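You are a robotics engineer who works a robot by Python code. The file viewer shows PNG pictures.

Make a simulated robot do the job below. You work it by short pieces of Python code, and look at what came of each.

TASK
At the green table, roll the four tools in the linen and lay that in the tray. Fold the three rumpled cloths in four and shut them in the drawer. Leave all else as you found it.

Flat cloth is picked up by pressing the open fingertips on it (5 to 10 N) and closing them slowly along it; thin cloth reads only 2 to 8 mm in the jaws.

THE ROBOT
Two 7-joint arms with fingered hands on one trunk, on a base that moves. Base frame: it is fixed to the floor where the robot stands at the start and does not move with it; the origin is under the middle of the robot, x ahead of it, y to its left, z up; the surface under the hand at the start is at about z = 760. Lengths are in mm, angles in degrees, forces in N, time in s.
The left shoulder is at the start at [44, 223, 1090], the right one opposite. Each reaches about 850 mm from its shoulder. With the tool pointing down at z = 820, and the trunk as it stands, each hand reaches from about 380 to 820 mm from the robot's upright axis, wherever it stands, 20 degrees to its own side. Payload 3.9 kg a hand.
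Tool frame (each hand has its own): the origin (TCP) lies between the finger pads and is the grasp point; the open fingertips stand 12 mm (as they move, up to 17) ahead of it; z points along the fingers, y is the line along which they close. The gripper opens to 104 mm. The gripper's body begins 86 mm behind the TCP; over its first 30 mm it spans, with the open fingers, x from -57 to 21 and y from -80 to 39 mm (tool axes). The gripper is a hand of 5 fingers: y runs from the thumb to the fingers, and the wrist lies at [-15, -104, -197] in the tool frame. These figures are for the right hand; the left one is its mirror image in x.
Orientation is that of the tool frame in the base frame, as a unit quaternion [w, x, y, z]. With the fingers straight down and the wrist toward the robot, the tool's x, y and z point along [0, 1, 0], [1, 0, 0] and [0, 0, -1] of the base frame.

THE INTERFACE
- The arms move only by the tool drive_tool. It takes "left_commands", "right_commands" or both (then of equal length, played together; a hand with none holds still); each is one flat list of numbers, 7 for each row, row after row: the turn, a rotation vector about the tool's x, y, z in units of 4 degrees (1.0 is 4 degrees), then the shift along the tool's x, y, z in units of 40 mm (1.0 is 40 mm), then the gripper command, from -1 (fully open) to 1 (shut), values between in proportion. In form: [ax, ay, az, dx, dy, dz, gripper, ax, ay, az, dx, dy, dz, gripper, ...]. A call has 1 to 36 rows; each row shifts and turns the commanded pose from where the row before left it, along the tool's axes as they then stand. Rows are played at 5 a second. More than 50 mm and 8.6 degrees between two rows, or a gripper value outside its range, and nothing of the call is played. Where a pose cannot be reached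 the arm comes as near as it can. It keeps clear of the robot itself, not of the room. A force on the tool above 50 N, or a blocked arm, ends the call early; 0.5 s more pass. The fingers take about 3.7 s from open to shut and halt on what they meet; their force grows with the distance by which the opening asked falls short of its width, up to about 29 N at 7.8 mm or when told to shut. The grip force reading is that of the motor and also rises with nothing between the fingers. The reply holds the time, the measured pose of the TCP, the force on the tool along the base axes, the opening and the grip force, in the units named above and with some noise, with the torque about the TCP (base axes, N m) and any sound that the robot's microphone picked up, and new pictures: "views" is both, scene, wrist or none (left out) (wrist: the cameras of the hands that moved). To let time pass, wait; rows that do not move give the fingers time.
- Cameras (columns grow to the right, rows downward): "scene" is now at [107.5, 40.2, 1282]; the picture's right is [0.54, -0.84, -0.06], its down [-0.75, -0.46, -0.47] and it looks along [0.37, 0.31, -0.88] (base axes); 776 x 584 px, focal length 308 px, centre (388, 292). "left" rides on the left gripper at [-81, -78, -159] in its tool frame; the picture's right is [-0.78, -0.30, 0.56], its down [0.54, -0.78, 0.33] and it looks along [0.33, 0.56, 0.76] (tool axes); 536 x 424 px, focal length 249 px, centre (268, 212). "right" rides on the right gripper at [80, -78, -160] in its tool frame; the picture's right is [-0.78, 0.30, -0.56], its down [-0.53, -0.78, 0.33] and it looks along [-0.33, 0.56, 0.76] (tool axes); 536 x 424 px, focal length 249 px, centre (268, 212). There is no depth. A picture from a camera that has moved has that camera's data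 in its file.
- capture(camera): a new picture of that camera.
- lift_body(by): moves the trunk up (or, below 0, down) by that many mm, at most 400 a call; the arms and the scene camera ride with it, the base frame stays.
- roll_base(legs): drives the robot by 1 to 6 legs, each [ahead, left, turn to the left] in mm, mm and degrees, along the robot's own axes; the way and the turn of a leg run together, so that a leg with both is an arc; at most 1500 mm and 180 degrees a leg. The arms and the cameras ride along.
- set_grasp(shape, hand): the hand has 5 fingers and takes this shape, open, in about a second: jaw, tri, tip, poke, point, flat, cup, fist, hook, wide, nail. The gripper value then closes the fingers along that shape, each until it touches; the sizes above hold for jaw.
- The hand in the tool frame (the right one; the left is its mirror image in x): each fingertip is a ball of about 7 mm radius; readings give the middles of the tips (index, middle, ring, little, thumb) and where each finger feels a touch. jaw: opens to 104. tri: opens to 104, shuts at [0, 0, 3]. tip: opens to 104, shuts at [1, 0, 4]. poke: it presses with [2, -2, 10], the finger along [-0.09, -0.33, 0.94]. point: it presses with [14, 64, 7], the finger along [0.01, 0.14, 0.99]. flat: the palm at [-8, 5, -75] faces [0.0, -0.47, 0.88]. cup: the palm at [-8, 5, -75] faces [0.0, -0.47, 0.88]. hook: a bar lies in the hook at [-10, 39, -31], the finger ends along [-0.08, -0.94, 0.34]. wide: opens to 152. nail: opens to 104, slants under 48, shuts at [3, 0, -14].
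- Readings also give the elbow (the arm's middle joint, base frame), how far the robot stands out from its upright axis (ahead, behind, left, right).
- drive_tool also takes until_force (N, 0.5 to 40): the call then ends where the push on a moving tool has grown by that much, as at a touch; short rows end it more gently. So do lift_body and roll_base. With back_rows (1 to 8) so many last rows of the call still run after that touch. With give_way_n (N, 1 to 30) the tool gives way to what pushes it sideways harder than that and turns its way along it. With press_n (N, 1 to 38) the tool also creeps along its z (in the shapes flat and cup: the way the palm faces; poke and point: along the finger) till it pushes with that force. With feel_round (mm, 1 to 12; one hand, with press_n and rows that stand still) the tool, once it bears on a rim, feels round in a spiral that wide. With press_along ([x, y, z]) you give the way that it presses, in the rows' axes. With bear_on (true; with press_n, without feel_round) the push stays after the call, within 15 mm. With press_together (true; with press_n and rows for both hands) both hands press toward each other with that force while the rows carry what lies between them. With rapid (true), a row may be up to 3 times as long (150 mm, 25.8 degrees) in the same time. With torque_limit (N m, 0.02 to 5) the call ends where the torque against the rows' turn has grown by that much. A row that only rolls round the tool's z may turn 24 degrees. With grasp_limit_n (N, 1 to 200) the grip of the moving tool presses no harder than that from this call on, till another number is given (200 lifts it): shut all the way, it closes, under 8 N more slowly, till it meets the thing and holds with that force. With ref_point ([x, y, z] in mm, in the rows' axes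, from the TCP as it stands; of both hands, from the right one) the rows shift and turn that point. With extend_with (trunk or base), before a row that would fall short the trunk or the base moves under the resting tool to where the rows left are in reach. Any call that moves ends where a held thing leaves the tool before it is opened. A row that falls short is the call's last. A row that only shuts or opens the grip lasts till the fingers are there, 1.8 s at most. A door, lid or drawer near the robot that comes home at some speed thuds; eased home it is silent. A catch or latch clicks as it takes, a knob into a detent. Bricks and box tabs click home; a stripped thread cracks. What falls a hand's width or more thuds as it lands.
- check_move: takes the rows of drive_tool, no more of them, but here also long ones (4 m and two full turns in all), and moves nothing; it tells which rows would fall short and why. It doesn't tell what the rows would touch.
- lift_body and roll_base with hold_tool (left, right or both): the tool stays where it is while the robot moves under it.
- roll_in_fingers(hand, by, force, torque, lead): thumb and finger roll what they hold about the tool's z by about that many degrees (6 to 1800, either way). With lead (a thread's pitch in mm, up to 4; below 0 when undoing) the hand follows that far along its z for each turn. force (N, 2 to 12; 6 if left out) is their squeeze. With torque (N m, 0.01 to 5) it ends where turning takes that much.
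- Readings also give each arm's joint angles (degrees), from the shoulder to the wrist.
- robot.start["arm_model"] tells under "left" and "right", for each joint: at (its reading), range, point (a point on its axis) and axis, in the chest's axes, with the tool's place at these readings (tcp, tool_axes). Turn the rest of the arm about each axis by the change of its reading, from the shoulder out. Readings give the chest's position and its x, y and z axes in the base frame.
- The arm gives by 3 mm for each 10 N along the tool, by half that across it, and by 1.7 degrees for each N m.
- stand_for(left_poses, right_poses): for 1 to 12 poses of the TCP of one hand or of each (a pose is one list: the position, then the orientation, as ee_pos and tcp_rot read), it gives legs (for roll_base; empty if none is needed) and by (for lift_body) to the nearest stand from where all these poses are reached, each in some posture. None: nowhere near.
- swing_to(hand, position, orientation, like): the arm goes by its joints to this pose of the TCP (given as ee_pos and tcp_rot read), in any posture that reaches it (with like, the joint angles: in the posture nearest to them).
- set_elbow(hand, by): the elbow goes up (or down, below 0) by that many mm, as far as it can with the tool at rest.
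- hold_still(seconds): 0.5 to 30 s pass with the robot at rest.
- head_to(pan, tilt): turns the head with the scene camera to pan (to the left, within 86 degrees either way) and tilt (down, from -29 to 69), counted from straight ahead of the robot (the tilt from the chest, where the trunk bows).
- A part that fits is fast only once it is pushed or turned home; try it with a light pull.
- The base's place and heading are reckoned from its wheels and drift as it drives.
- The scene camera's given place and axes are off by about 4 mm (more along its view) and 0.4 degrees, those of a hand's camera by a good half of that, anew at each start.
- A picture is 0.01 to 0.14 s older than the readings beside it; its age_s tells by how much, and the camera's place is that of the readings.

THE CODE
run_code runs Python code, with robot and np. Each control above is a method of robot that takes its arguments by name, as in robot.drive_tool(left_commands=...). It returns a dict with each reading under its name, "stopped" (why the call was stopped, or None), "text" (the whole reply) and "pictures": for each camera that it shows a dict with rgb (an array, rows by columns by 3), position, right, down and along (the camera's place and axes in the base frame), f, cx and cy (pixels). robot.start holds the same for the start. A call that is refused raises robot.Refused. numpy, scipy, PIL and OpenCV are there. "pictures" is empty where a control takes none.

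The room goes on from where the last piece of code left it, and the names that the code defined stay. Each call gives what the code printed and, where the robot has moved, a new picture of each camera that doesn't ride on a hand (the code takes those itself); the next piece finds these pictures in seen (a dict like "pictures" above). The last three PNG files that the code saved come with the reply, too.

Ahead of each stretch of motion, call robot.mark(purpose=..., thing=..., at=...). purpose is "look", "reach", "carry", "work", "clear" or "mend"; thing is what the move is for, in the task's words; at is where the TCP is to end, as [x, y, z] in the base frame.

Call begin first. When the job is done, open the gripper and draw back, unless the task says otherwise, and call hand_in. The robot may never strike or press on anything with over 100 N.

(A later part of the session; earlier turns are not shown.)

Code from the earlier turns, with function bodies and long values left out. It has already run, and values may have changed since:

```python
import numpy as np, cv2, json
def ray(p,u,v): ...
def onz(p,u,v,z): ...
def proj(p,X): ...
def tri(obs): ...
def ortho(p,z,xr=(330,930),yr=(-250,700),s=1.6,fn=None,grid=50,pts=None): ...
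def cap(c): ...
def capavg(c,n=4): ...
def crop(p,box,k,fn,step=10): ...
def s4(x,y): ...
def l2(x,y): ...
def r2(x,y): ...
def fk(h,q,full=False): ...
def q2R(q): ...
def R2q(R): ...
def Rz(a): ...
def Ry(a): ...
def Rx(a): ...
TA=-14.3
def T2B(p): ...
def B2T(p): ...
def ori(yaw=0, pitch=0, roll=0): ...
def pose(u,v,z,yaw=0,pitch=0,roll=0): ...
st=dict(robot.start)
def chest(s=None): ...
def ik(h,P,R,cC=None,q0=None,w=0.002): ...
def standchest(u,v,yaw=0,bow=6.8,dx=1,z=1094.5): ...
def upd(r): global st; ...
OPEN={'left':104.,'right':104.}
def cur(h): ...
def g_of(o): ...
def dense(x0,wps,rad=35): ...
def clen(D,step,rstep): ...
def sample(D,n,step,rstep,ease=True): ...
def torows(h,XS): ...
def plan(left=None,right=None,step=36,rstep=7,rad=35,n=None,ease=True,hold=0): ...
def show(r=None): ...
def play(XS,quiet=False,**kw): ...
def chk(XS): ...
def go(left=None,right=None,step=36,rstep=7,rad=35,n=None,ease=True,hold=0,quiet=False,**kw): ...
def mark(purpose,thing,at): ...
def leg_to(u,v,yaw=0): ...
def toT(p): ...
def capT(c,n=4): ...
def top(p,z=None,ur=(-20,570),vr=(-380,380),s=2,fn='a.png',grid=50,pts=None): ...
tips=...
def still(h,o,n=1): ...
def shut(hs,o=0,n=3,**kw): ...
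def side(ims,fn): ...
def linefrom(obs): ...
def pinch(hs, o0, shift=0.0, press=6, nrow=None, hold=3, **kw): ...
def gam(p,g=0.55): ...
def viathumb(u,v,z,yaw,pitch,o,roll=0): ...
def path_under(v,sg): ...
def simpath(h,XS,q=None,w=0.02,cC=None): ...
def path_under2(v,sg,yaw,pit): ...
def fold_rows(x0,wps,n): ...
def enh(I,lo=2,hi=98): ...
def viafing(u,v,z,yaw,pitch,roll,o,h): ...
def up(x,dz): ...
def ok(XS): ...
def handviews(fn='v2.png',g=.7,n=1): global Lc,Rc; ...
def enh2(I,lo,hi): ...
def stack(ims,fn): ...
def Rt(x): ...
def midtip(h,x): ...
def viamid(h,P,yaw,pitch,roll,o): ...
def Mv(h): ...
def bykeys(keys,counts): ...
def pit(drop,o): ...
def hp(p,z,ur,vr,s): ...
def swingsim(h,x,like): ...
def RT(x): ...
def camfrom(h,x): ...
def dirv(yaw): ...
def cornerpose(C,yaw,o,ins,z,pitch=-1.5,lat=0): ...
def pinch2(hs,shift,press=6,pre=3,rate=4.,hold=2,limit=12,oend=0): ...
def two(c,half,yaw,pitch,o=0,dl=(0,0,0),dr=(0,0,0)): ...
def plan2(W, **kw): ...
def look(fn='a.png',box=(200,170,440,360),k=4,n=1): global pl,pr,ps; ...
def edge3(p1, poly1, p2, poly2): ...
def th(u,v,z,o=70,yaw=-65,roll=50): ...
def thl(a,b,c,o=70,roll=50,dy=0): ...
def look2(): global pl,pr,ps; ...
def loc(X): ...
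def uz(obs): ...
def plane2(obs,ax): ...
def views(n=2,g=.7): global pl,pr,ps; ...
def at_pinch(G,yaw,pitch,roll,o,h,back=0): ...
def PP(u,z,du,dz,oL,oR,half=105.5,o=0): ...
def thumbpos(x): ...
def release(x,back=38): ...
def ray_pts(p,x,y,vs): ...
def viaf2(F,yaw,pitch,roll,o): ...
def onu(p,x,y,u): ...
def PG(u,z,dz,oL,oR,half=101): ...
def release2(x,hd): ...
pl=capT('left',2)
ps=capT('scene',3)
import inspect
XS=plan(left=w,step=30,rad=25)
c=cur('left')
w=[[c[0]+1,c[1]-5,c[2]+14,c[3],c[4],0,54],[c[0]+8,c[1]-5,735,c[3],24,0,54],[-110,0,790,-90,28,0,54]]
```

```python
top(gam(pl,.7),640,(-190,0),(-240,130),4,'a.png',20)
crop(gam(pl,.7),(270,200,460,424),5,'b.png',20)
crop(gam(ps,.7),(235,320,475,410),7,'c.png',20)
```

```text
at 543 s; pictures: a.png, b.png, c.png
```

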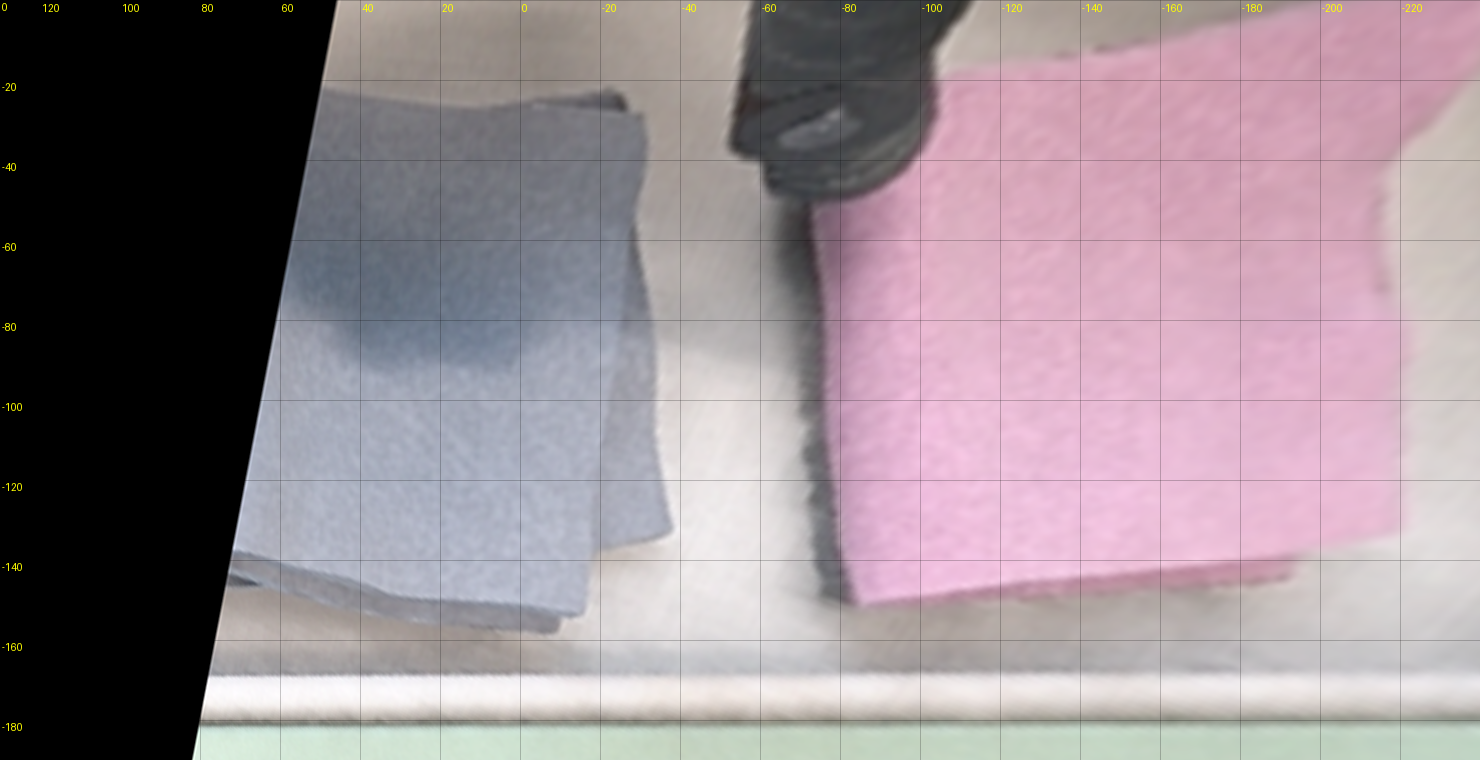

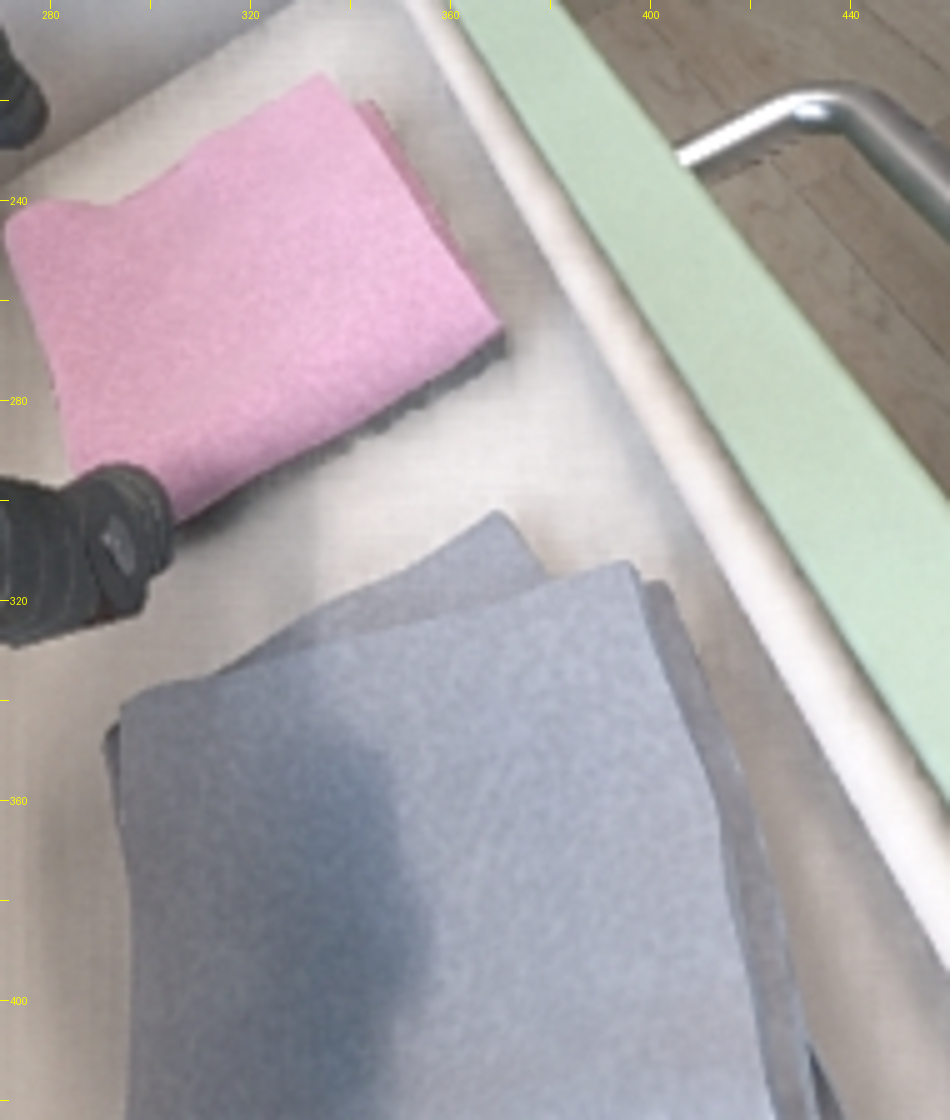

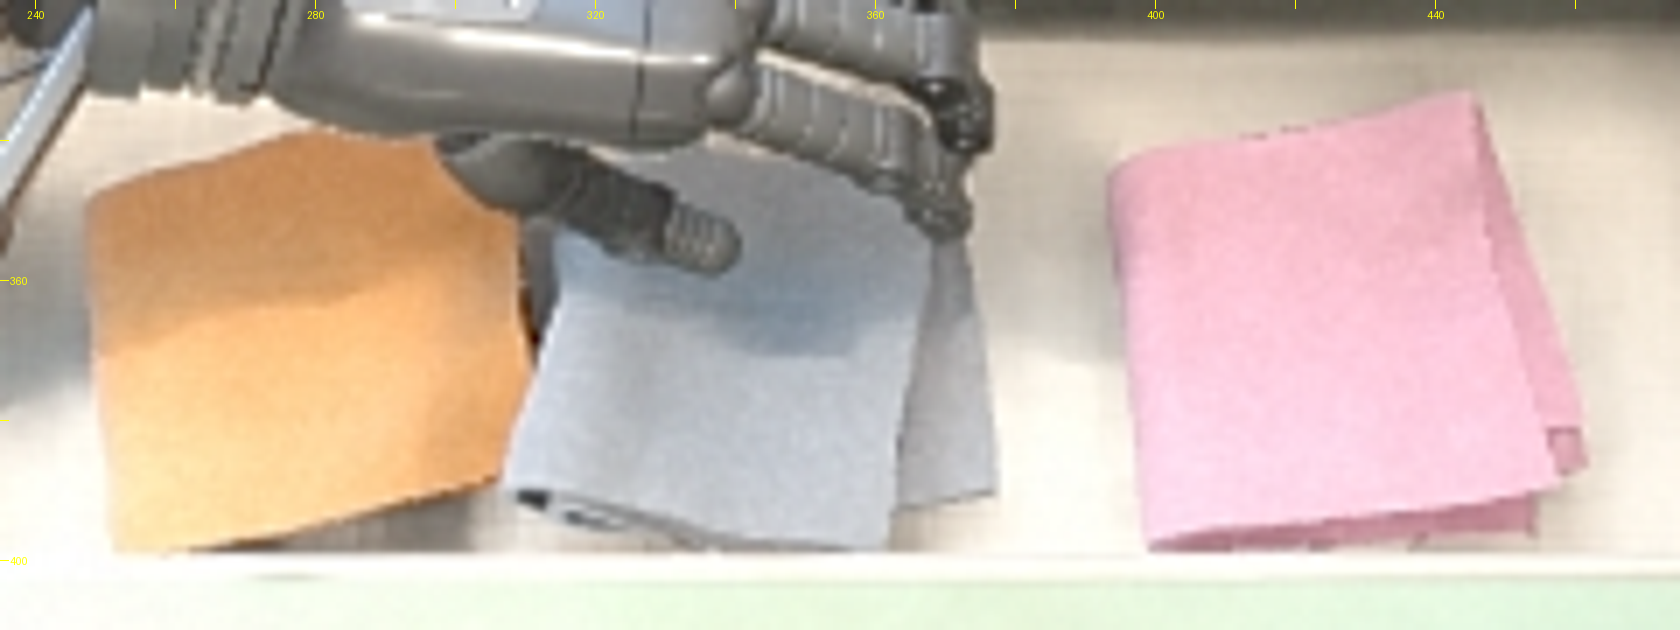

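```python
print(B2T(pl['position']),B2T(ps['position']))
c=cur('left'); R=RT(c)
print(((tips('left')-c[:3])@R).round(1))
print([k for k in st.keys()])
```

```text
[-564.7 -251.5  892.5] [-656.9 -487.8 1289.3]
[[ -6.2  33.4   4.5]
 [ 11.4  34.    3.9]
 [ 28.3  33.6   0. ]
 [ 42.   36.1 -12.3]
 [ -0.4 -34.6   3.4]]
['stopped', 'text', 'time_s', 'left_ee_pos', 'left_tcp_rot', 'left_contact_force', 'left_moment', 'left_grip_width', 'left_gripper_force', 'left_shape', 'left_fingertips', 'left_joint angles', 'left_elbow', 'right_ee_pos', 'right_tcp_rot', 'right_contact_force', 'right_moment', 'right_grip_width', 'right_gripper_force', 'right_shape', 'right_fingertips', 'right_joint angles', 'right_elbow', 'trunk travel left (down, up)', 'robot x, y, heading', 'stands out', 'chest position', 'chest axes', 'head pan, tilt', 'pictures', 'arm_model', "left joints allow a turn about the tool's z of", "right joints allow a turn about the tool's z of", 'left_touch', 'stopped in row 4 (left hand)', 'left_mean force', 'right_mean force', 'right_touch', 'stopped in row 8 (left hand)', 'stopped in row 2 (right hand)', 'right_still pressing with']
at 543 s; pictures: none, as the robot has not moved
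```

```python
print(pl['position'],ps['position'])
# pixel picks
L=lambda x,y:(270+x/5,200+y/5); S=lambda x,y:(235+x/7,320+y/7)
print('L2',tri([(pl,*L(498,511)),(ps,*S(997,494))]))
for z in (645,650,655):
    print(z,'L4',onz(pl,*L(629,560),z).round(1),'L3',onz(pl,*L(666,582),z).round(1),'side edge scene',onz(ps,*S(890,545),z).round(1),onz(ps,*S(902,440),z).round(1))
print('wall inner top, scene',onz(ps,*S(1000,552),718).round(1),'left',onz(pl,*L(700,530),718).round(1))
o=32
x1=viathumb(-149.5,7,649.5,-69,-3,o,-12)
R=RT(np.array(x1)); 
tl=np.array([[-6.2,o/2+7,4.4],[11.4,o/2+7.3,3.9],[28.3,o/2+7.5,0],[42,o/2+10,-12.3],[-.4,-o/2-7.5,3.4]])
print(np.round(x1,1)); print((np.array(x1[:3])+tl@R.T).round(1))
print('cam',(np.array(x1[:3])+R@[-81,-78,-159]).round(0),'heel',(np.array(x1[:3])+R@[-21,-80,-86]).round(0),'knuckle',(np.array(x1[:3])+R@[-24,55,-70]).round(0),'far',(np.array(x1[:3])+R@[58,50,-90]).round(0),'wrist',(np.array(x1[:3])+R@[15,-104,-197]).round(0))
xa=list(x1); xa[2]+=14
xb=list(x1); xb[2]+=70; xb[0]+=12; xb[4]=4
XS=plan(left=[xb,xa],step=28,rad=25)
chk(XS)
for q in simpath('left',XS['left']): print(q)
print([ (j['range']) for j in robot.start['arm_model']['left']['joints']] if 'joints' in robot.start['arm_model']['left'] else robot.start['arm_model']['left'])
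```

```text
[-191.3  145.8  892.5] [-339.   -60.4 1289.3]
L2 (array([-133.4,  -38.2,  639.3]), [array([ 0.5, -0.1]), array([ 0. , -0.3])])
645 L4 [-154.6  -12.6  645. ] L3 [-159.1   -5.8  645. ] side edge scene [-150.7   -7.1  645. ] [-119.5   -9.3  645. ]
650 L4 [-155.4   -9.4  650. ] L3 [-159.7   -2.7  650. ] side edge scene [-152.2   -7.5  650. ] [-121.2   -9.7  650. ]
655 L4 [-156.1   -6.2  655. ] L3 [-160.4    0.4  655. ] side edge scene [-153.7   -7.9  655. ] [-122.9  -10.1  655. ]
wall inner top, scene [-173.9  -41.9  718. ] left [-175.8   34.   718. ]
[-140.5  -14.8  651.   -69.    -3.   -12.    32. ]
[[-138.8  -38.6  646.8]
 [-122.6  -32.5  643.6]
 [-106.4  -26.5  643.9]
 [ -90.4  -23.6  652.9]
 [-150.     6.8  649. ]]
cam [-208.   33.  827.] heel [-170.   54.  744.] knuckle [-128.  -73.  721.] far [-51. -38. 724.] wrist [-122.   93.  846.]
check: every row is in reach
left fingertips at the last pose, as now bent (base frame): [[276.0, 237.0, 660.0], [292.0, 238.0, 656.0], [310.0, 240.0, 657.0], [326.0, 240.0, 665.0], [274.0, 305.0, 663.0]]
(array([  89,   55, -116,  116,  -27,   19,   89]), np.float64(0.0))
(array([  95,   51, -124,  117,  -27,   13,   94]), np.float64(0.0))
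(array([ 101,   46, -132,  118,  -25,    7,   99]), np.float64(0.0))
(array([ 104,   41, -137,  119,  -22,    2,  103]), np.float64(0.0))
(array([ 107,   35, -142,  118,  -18,   -2,  107]), np.float64(0.0))
(array([ 107,   29, -145,  117,  -14,   -5,  110]), np.float64(0.0))
(array([ 105,   25, -147,  115,  -12,   -7,  111]), np.float64(0.0))
(array([ 103,   23, -147,  113,   -5,   -8,  104]), np.float64(0.0))
(array([ 102,   22, -147,  112,   -1,   -8,  100]), np.float64(0.0))
{'at': [-3.54, 26.55, 3.08, 142.97, 20.08, -93.12, 19.25], 'range': [[-66.0, 170.0], [-23.0, 147.0], [-147.0, 147.0], [2.0, 144.0], [-164.0, 164.0], [-115.0, 115.0], [-172.0, 172.0]], 'point': [[39.2, 152.8, 0.7], [39.2, 222.3, 0.7], [33.8, 266.3, -87.0], [41.2, 369.9, -292.4], [118.9, 344.3, -237.0], [251.5, 276.8, -95.0], [289.4, 276.8, -134.8]], 'axis': [[0.0001, -1.0, -0.0007], [0.9981, 0.0001, -0.061], [0.0546, -0.4476, 0.8926], [0.0265, -0.893, -0.4494], [-0.6447, 0.3283, -0.6904], [-0.2374, -0.9444, -0.2274], [-0.6905, -0.0006, 0.7233]], 'slides': [False, False, False, False, False, False, False], 'tcp': [378.1, 261.9, -278.8], 'tool_axes': [[-0.0011, 1.0, -0.0003], [0.9932, 0.0011, 0.1162], [0.1162, -0.0001, -0.9932]]}
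at 543 s; pictures: scene
```

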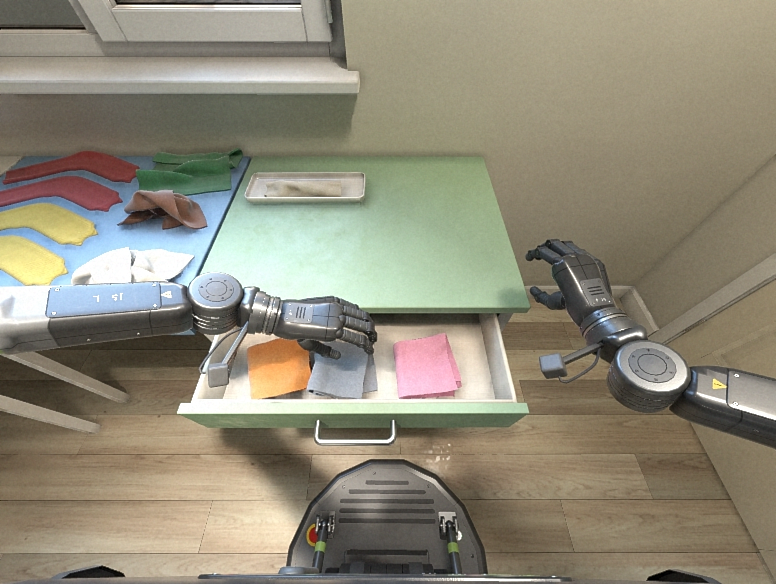

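```python
xa=list(x1); xa[2]+=17
XS=plan(left=[xb,xa],step=24,rstep=6,rad=25)
mark('mend','grey cloth',x1)
play(XS)
print(tips('left').round(1))
views(3)
top(gam(ps,.7),645,(-190,20),(-160,190),4,'a.png',20)
```

```text
L [-140.3  -15.1  667.   -69.1   -3.1  -12. ] w 32.9 gf 0.0 F [-0.6, 0.0, 0.3] q [ 102   22 -147  113    4   -8   96]
R [   5.4 -319.9  859.4    9.9   46.    -0.1] w 44.8 gf 0.1 F [0.4, 0.4, -0.7] q [ 53  79 -83 133 -40 -49 111]
t 545.6 stopped: None
  | left joints allow a turn about the tool's z of: [360.0, -150.0]
[[-138.5  -38.9  663.1]
 [-122.8  -32.2  660.2]
 [-106.3  -28.1  660.2]
 [ -90.8  -24.4  668.1]
 [-149.3    7.2  665.9]]
at 546 s; pictures: scene, b.png, a.png
```

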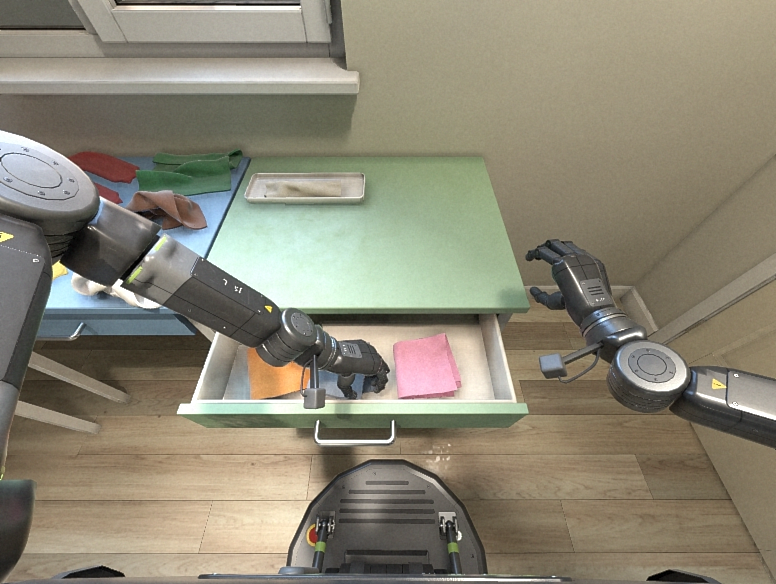

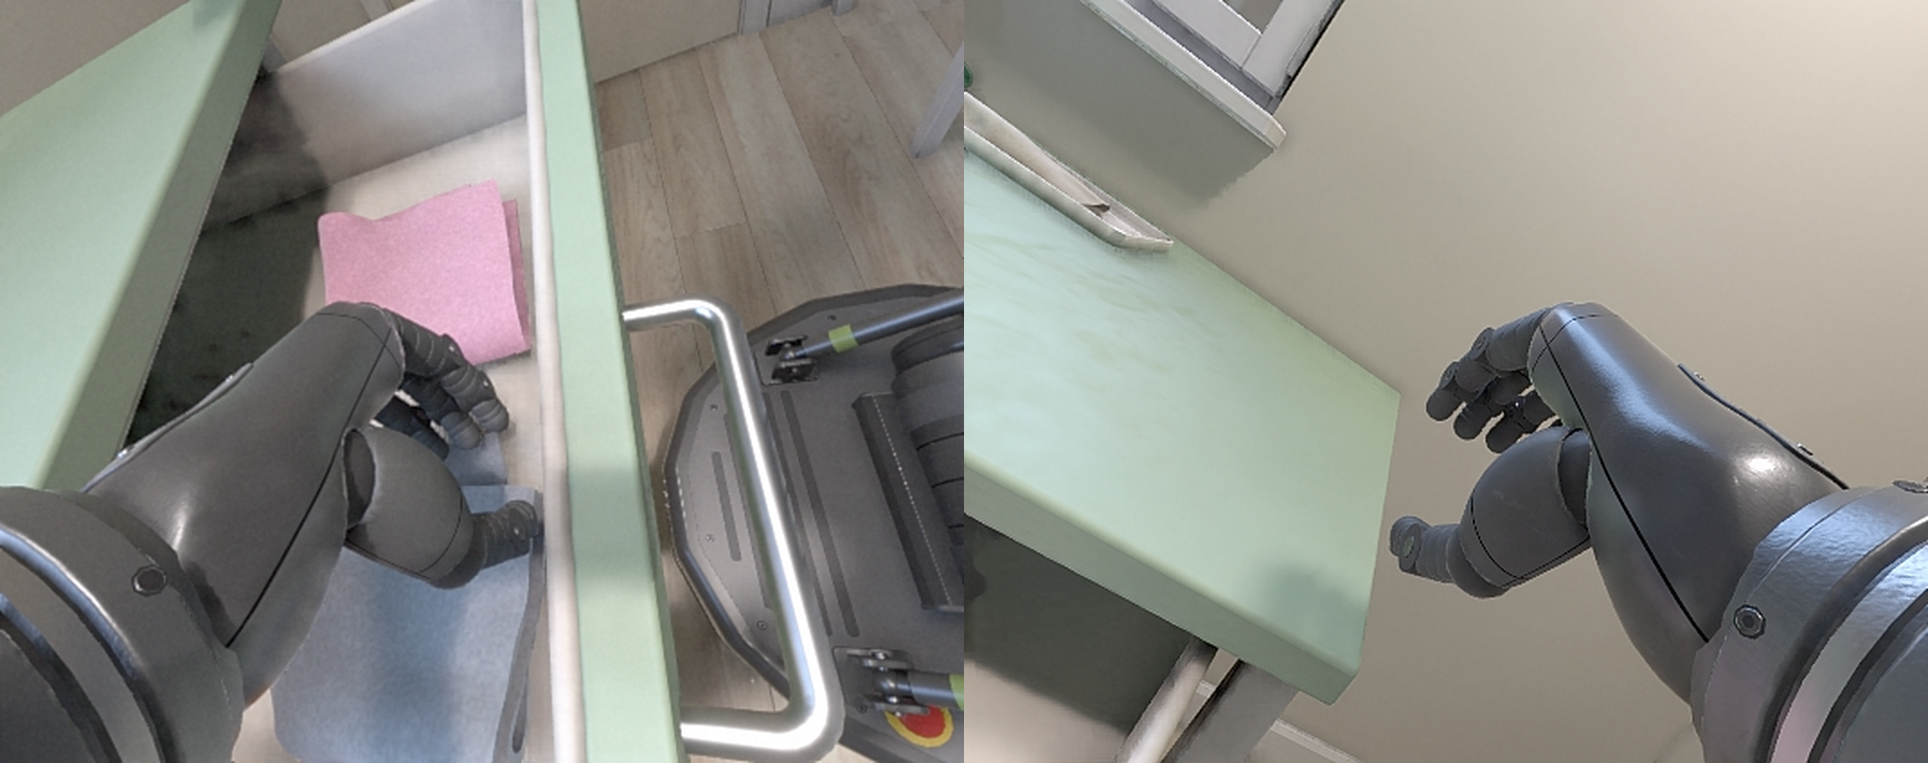

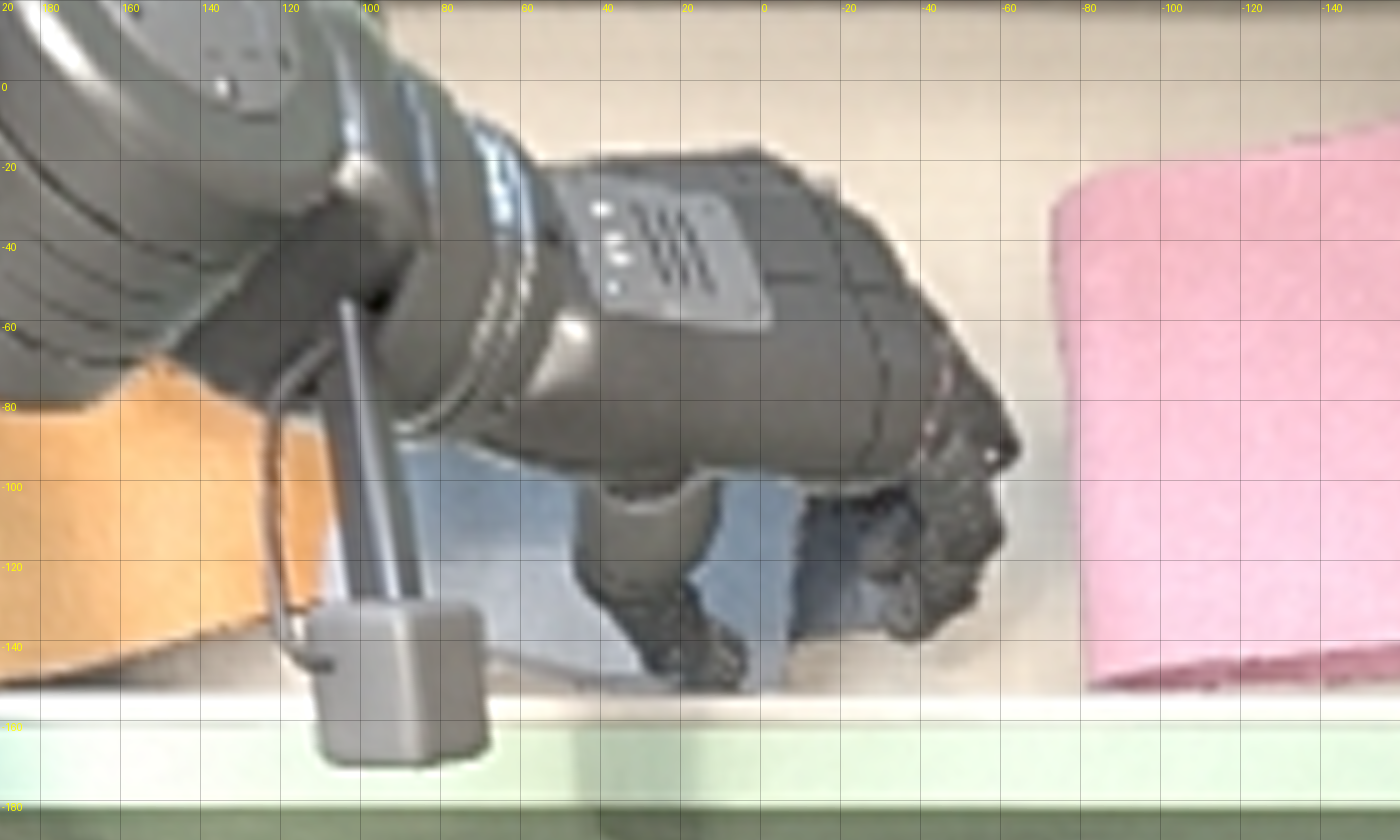

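```python
xd=list(x1); xd[2]-=3; xd[1]+=1; xd[0]-=0.5
r=go(left=[xd],n=6,ease=False,until_force=4)
print(r.get('left_touch')); print(tips('left').round(1))
pl=capT('left',3); crop(gam(pl,.6),(200,190,340,424),5,'a.png',20)
```

```text
L [-140.7  -14.6  652.   -69.1   -3.1  -12. ] w 33.5 gf 0.0 F [-0.4, -0.4, 2.6] q [ 100   22 -146  111    3   -8   95]
R [   5.3 -319.8  858.9    9.7   46.     0.2] w 44.8 gf 0.0 F [0.2, 0.2, -0.8] q [ 53  79 -83 133 -40 -49 111]
t 547.6 stopped: stopped in row 6 (left hand): the force on the tool changed by as much as was asked; the commanded pose now lies on the row's line, as far along as the tool got
  | left joints allow a turn about the tool's z of: [360.0, -150.0] | stopped in row 6 (left hand): the force on the tool changed by as much as was asked; the commanded pose now lies on the row's line, as far along as the tool got
None
[[-138.9  -38.3  648.1]
 [-123.2  -31.6  645.2]
 [-106.6  -27.6  645.2]
 [ -91.1  -23.8  653.1]
 [-149.6    7.8  650.9]]
at 548 s; pictures: scene, a.png
```

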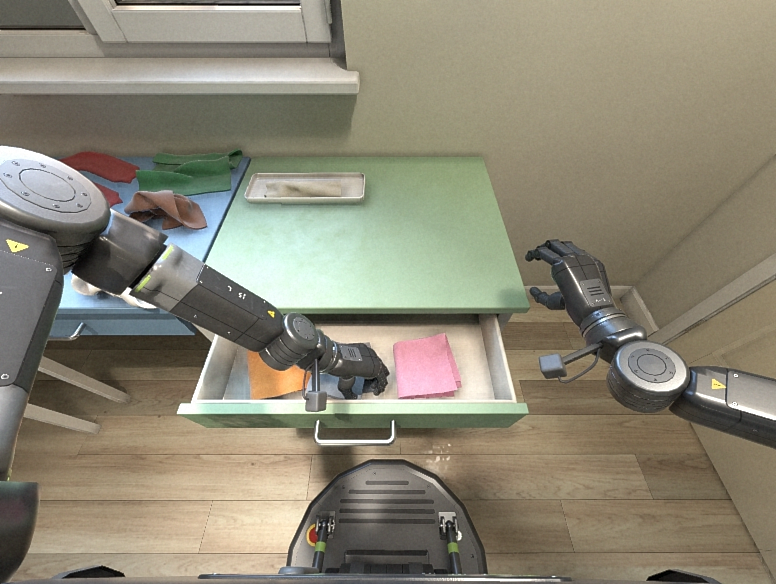

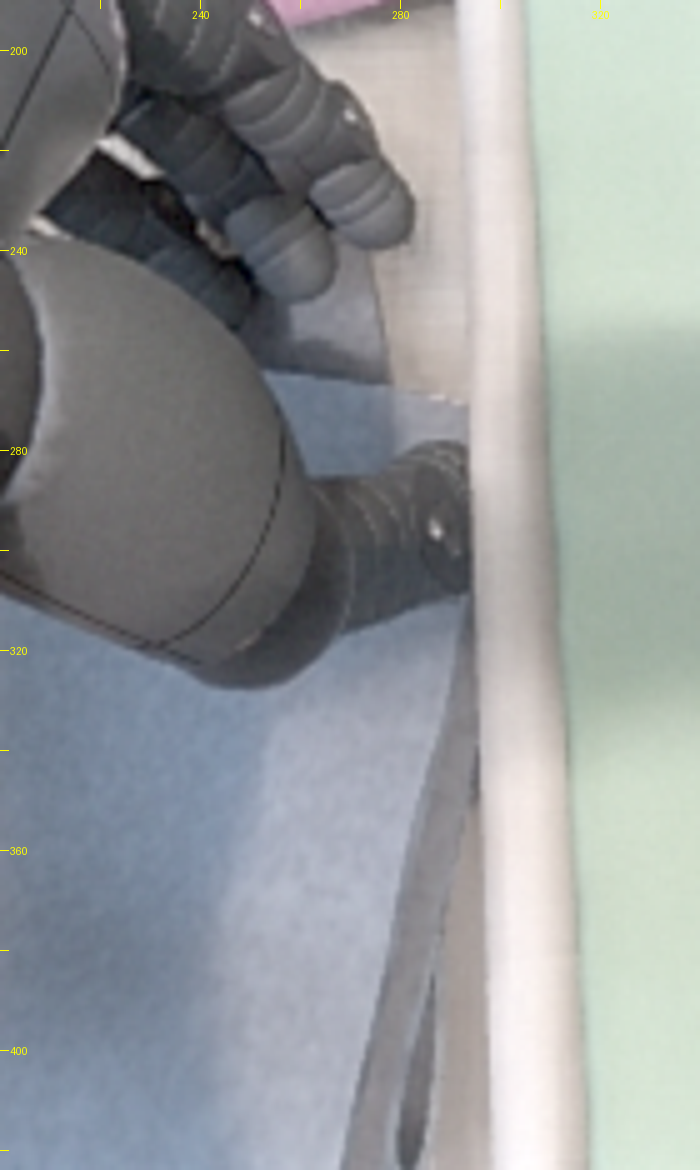

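```python
m0=st['left_moment']
r=robot.drive_tool(left_commands=still('left',32,3),press_n=7); upd(r); show(r)
print(r.get('left_touch'),m0,st['left_moment'],(np.array(st['left_moment'])@Rz(TA)).round(3)); print(tips('left').round(1))
```

```text
L [-140.6  -14.9  651.3  -69.1   -3.1  -11.9] w 31.1 gf 0.1 F [-0.2, -0.1, 6.1] q [ 100   22 -146  110    3   -8   95]
R [   4.9 -319.8  859.2    9.9   46.    -0.1] w 44.8 gf 0.1 F [0.3, 0.2, -0.7] q [ 53  79 -83 133 -40 -49 111]
t 548.4 stopped: None
  | left joints allow a turn about the tool's z of: [360.0, -150.0]
None [0.03, -0.06, 0.04] [0.07, -0.11, 0.05] [ 0.1 -0.1  0.1]
[[-138.8  -38.6  647.4]
 [-123.1  -31.9  644.5]
 [-107.5  -27.5  644.9]
 [ -91.1  -24.1  652.5]
 [-149.5    7.5  650.2]]
at 548 s; pictures: scene
```

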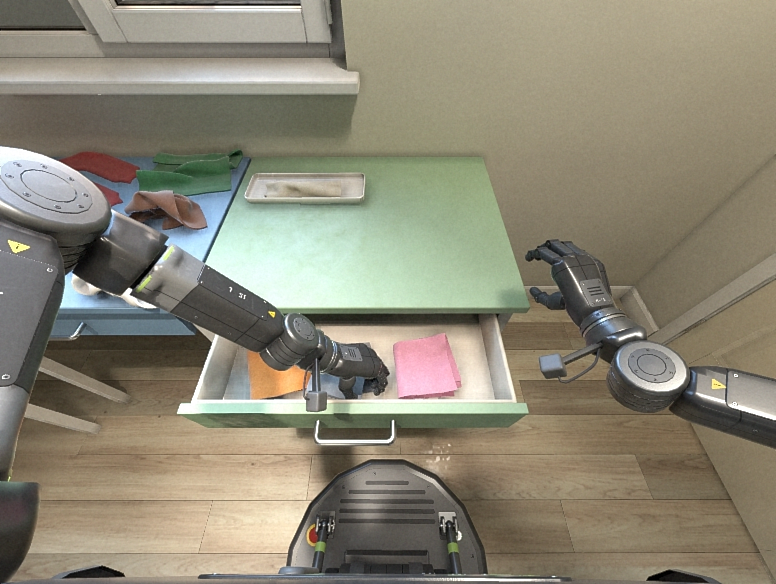

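```python
rows=[]
for i in range(5): rows+=[0,0,0,0,-1.9/40,0,g_of(32-3.8*(i+1))]
rows+=still('left',13,2)
mark('mend','grey cloth',[-144,-6,651])
r=robot.drive_tool(left_commands=rows,press_n=7); upd(r); OPEN['left']=13; show(r)
print(r.get('left_touch')); print(tips('left').round(1))
pl=capT('left',3); ps=capT('scene',3); crop(gam(pl,.6),(200,190,340,424),5,'a.png',20)
top(gam(ps,.7),645,(-190,20),(-160,190),4,'b.png',20)
```

```text
L [-144.9   -6.7  649.4  -69.3   -2.7  -11.8] w 14.0 gf 8.6 F [-0.1, -2.3, 7.0] q [  99   24 -146  111    2   -8   94]
R [   5.  -319.8  859.2   10.    46.     0.1] w 44.8 gf 0.1 F [0.2, 0.2, -0.7] q [ 53  79 -83 133 -40 -49 110]
t 550.4 stopped: None
  | left joints allow a turn about the tool's z of: [360.0, -150.0]
None
[[-146.9  -20.4  646.8]
 [-130.8  -16.   643.1]
 [-115.6   -7.2  642.9]
 [ -99.2   -4.   651.5]
 [-147.4   -3.1  649.7]]
at 550 s; pictures: scene, a.png, b.png
```

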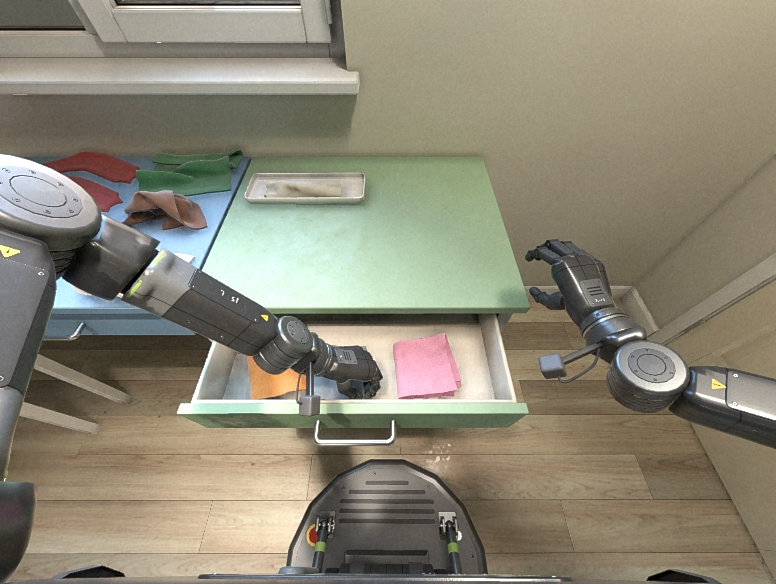

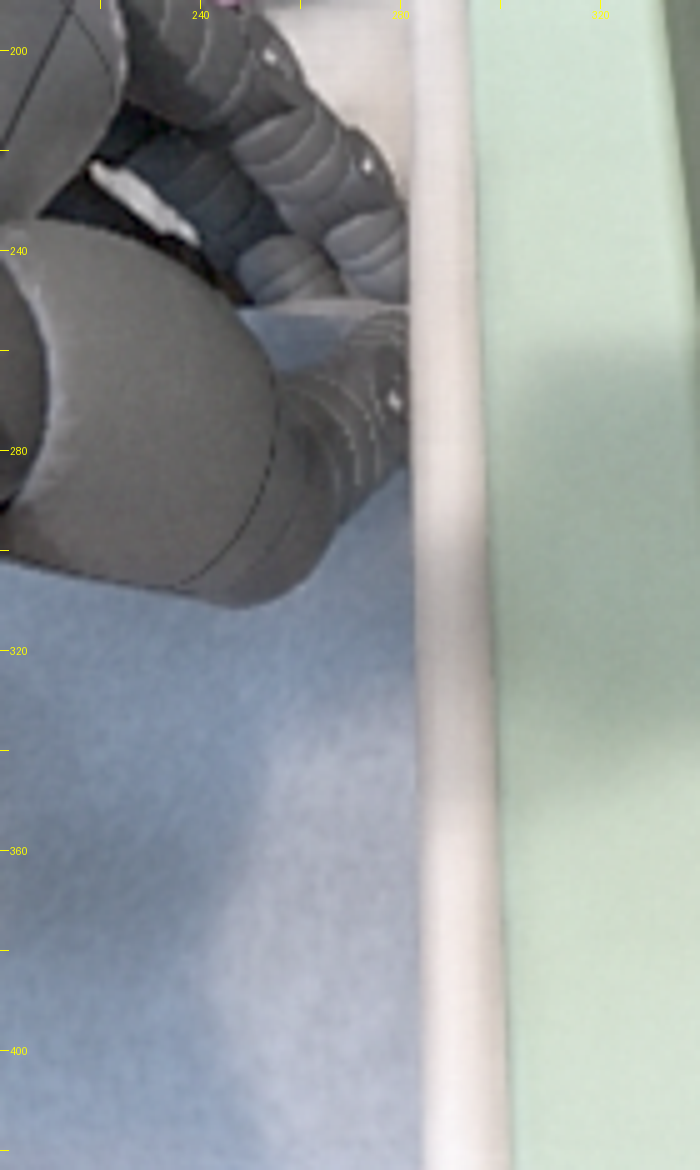

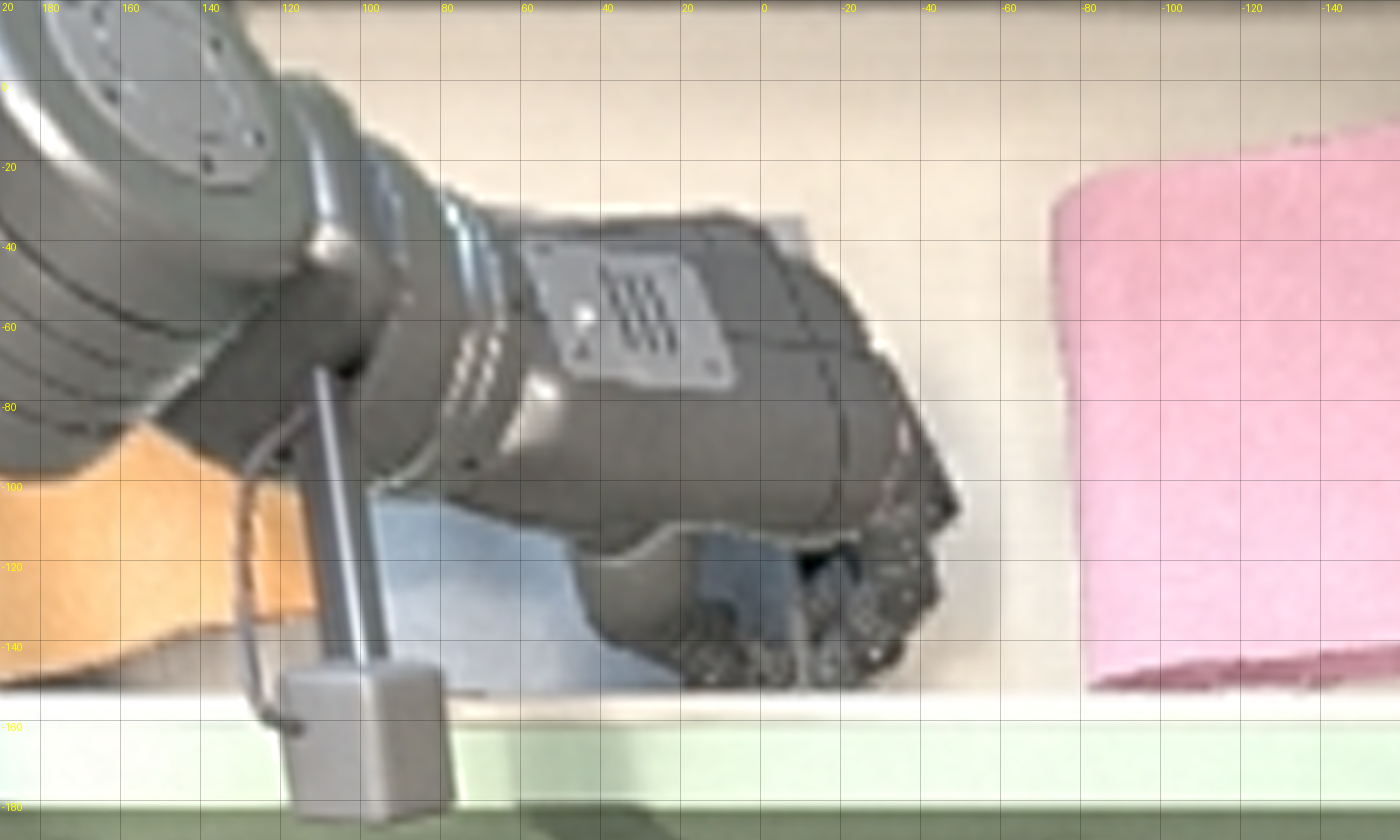

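```python
c=cur('left'); d=dirv(c[3]); print(d)
d=np.array([np.cos(np.radians(c[3])),np.sin(np.radians(c[3]))])
def pp(s,dz,o): return [c[0]+d[0]*s,c[1]+d[1]*s,c[2]+dz,c[3],c[4],c[5],o]
pre=np.array([pp(0,3,13),pp(2,5,18),pp(5,7,24),pp(8,10,30),pp(10,16,34),pp(11,28,36),pp(12,46,38)])
end=[-112,0,790,-86,22,0,46]
D=dense(pre[-1],[[pre[-1][0]+8,pre[-1][1],745,-75,8,-8,42],end],25)
X=np.vstack([pre,sample(D,6,30,7,False)])
mark('clear','grey cloth',end)
XS={'left':X}
if ok(XS):
    print([q[0].tolist() for q in simpath('left',X)])
    play(XS)
    views(3)
    top(gam(ps,.7),640,(-190,20),(-260,290),3,'a.png',20)
    top(gam(pl,.7),640,(-190,0),(-240,130),4,'c.png',20)
```

```text
[ 0.4 -0.9]
[[99, 24, -146, 112, 2, -8, 94], [100, 24, -146, 112, 2, -8, 94], [100, 24, -146, 112, 3, -8, 94], [101, 23, -146, 112, 3, -8, 94], [102, 23, -146, 112, 4, -8, 95], [104, 23, -147, 114, 4, -8, 95], [107, 22, -147, 116, 6, -8, 95], [108, 27, -145, 119, 3, -7, 93], [109, 32, -143, 120, 0, -5, 90], [108, 37, -141, 121, -3, -2, 87], [107, 42, -138, 121, -6, 2, 84], [106, 46, -135, 121, -9, 7, 80], [103, 51, -131, 120, -10, 12, 77]]
L [-111.8    1.6  787.4  -85.6   21.9   -0.3] w 45.1 gf 0.0 F [0.0, -0.9, 0.1] q [ 103   50 -131  120   -9   12   77]
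R [   5.  -319.4  859.4    9.9   46.    -0.1] w 44.8 gf 0.2 F [0.2, 0.3, -0.3] q [ 53  79 -83 133 -40 -49 111]
t 553.5 stopped: None
  | left joints allow a turn about the tool's z of: [260.0, -160.0]
at 554 s; pictures: scene, b.png, a.png, c.png
```

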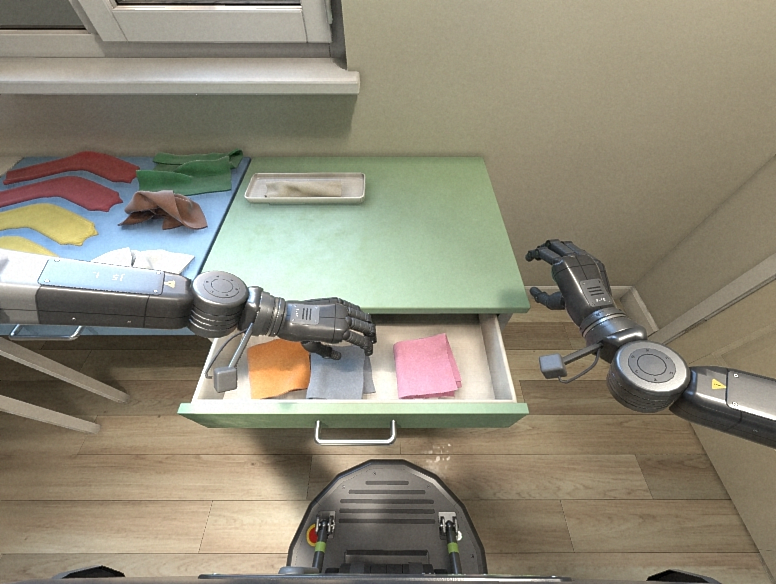

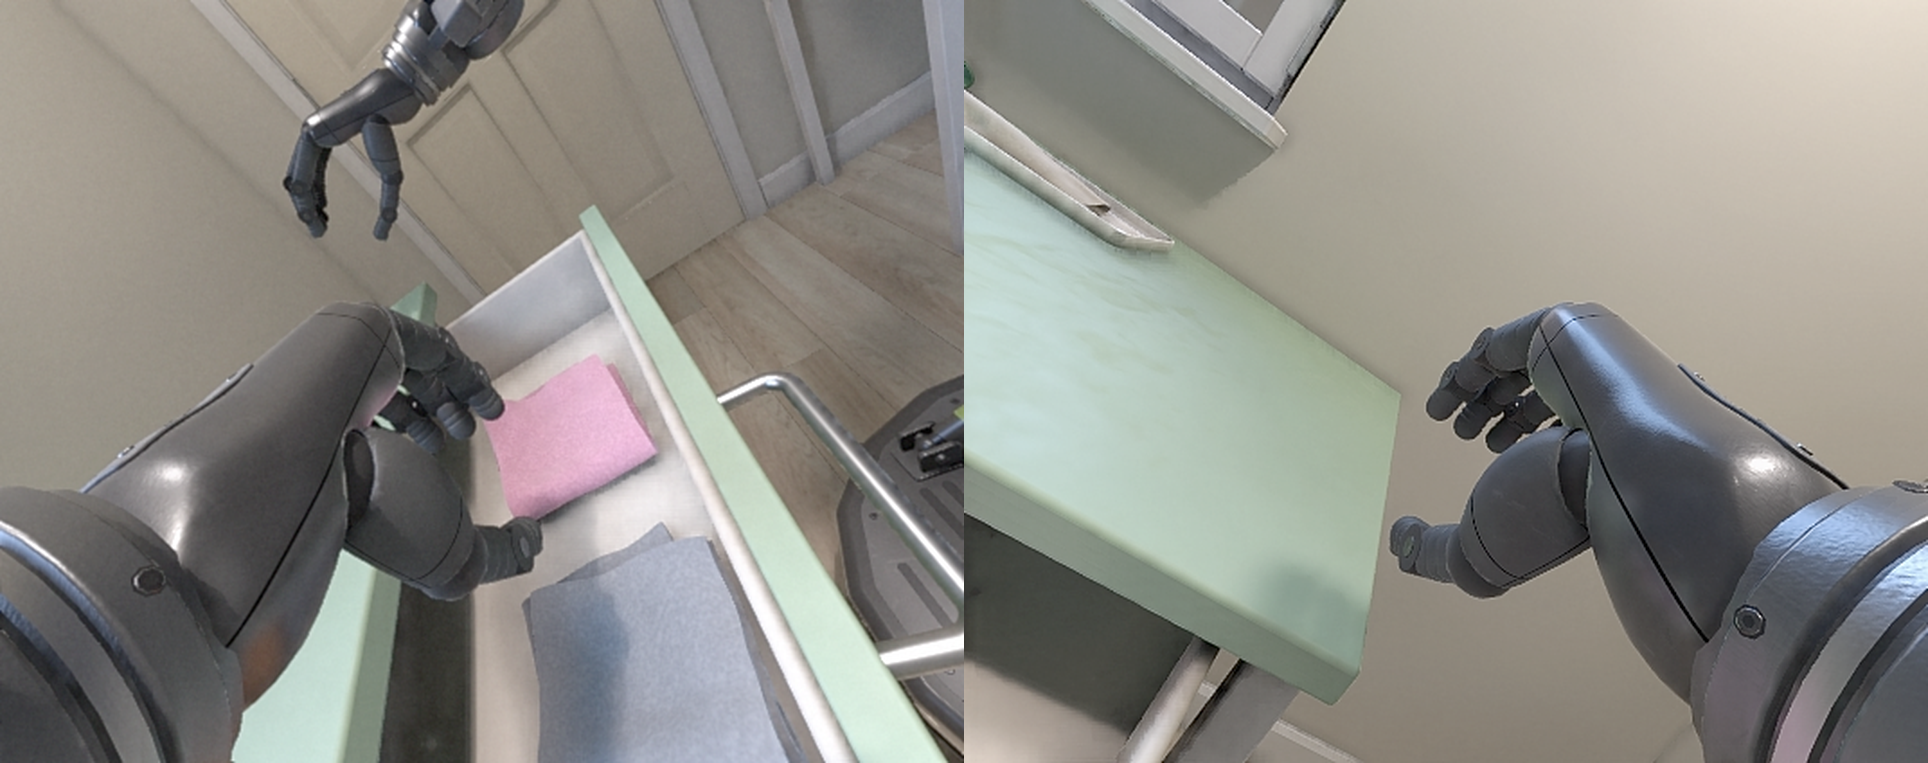

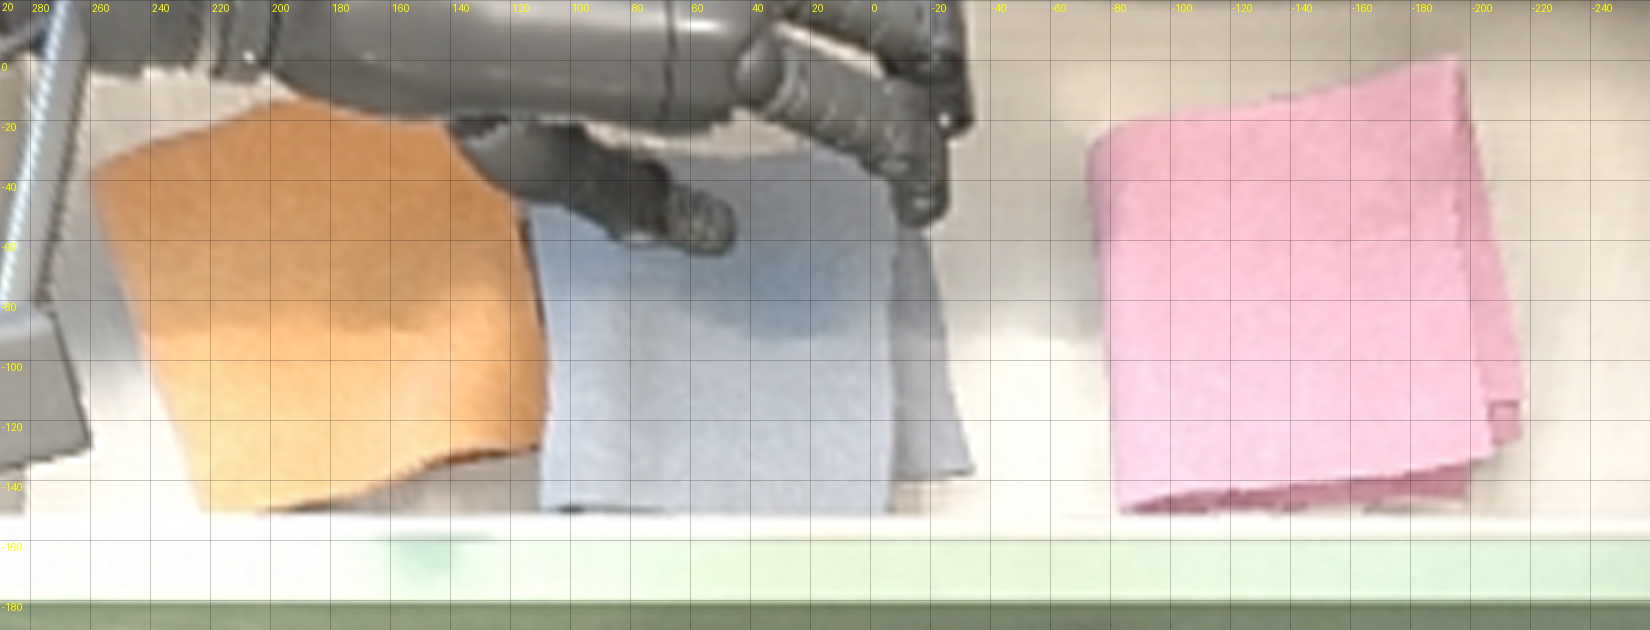

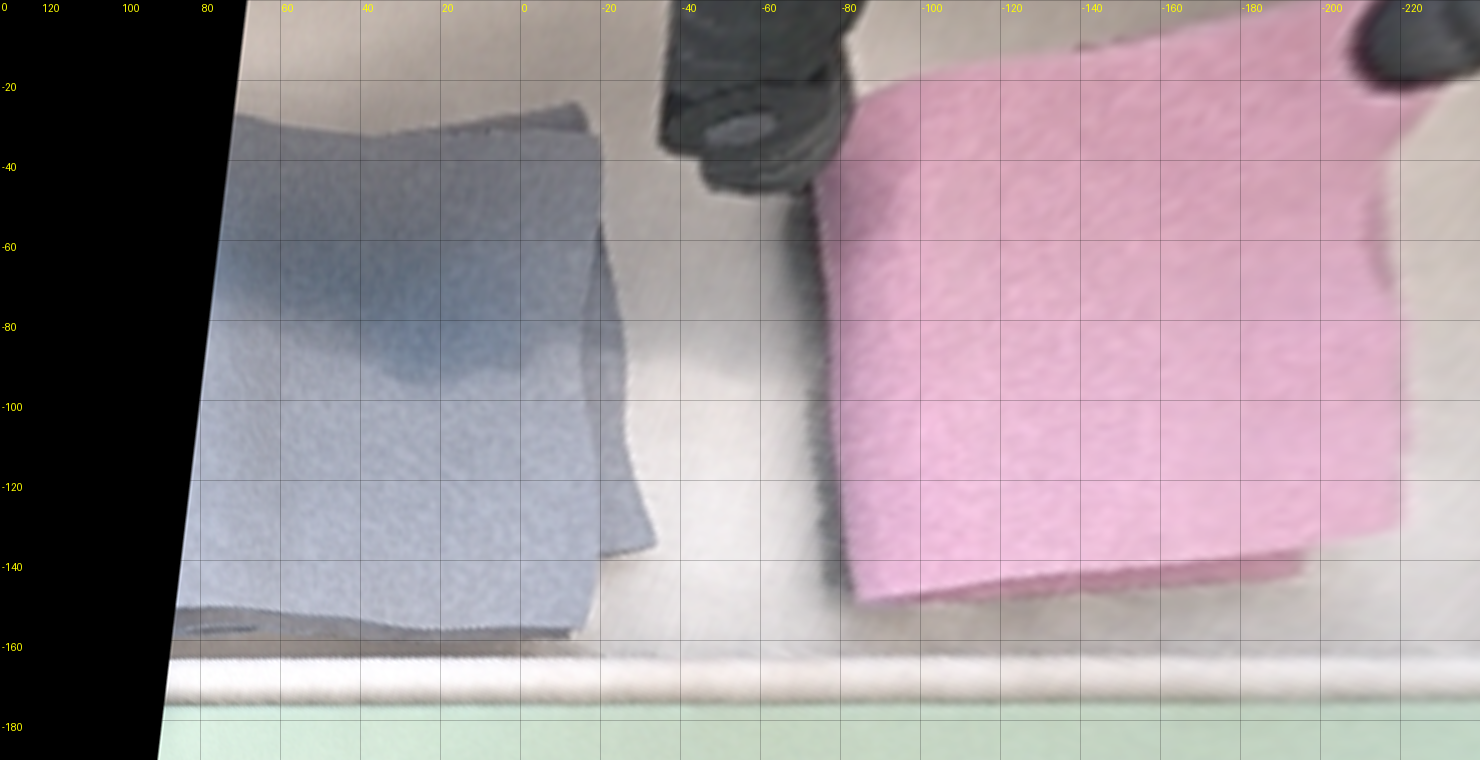

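```python
ps=capT('scene',6)
crop(gam(ps,1.0),(235,320,395,410),10,'a.png',20)
pr=capT('right',3); crop(gam(pr,.5),(0,280,200,424),5,'b.png',20)
```

```text
at 554 s; pictures: a.png, b.png
```

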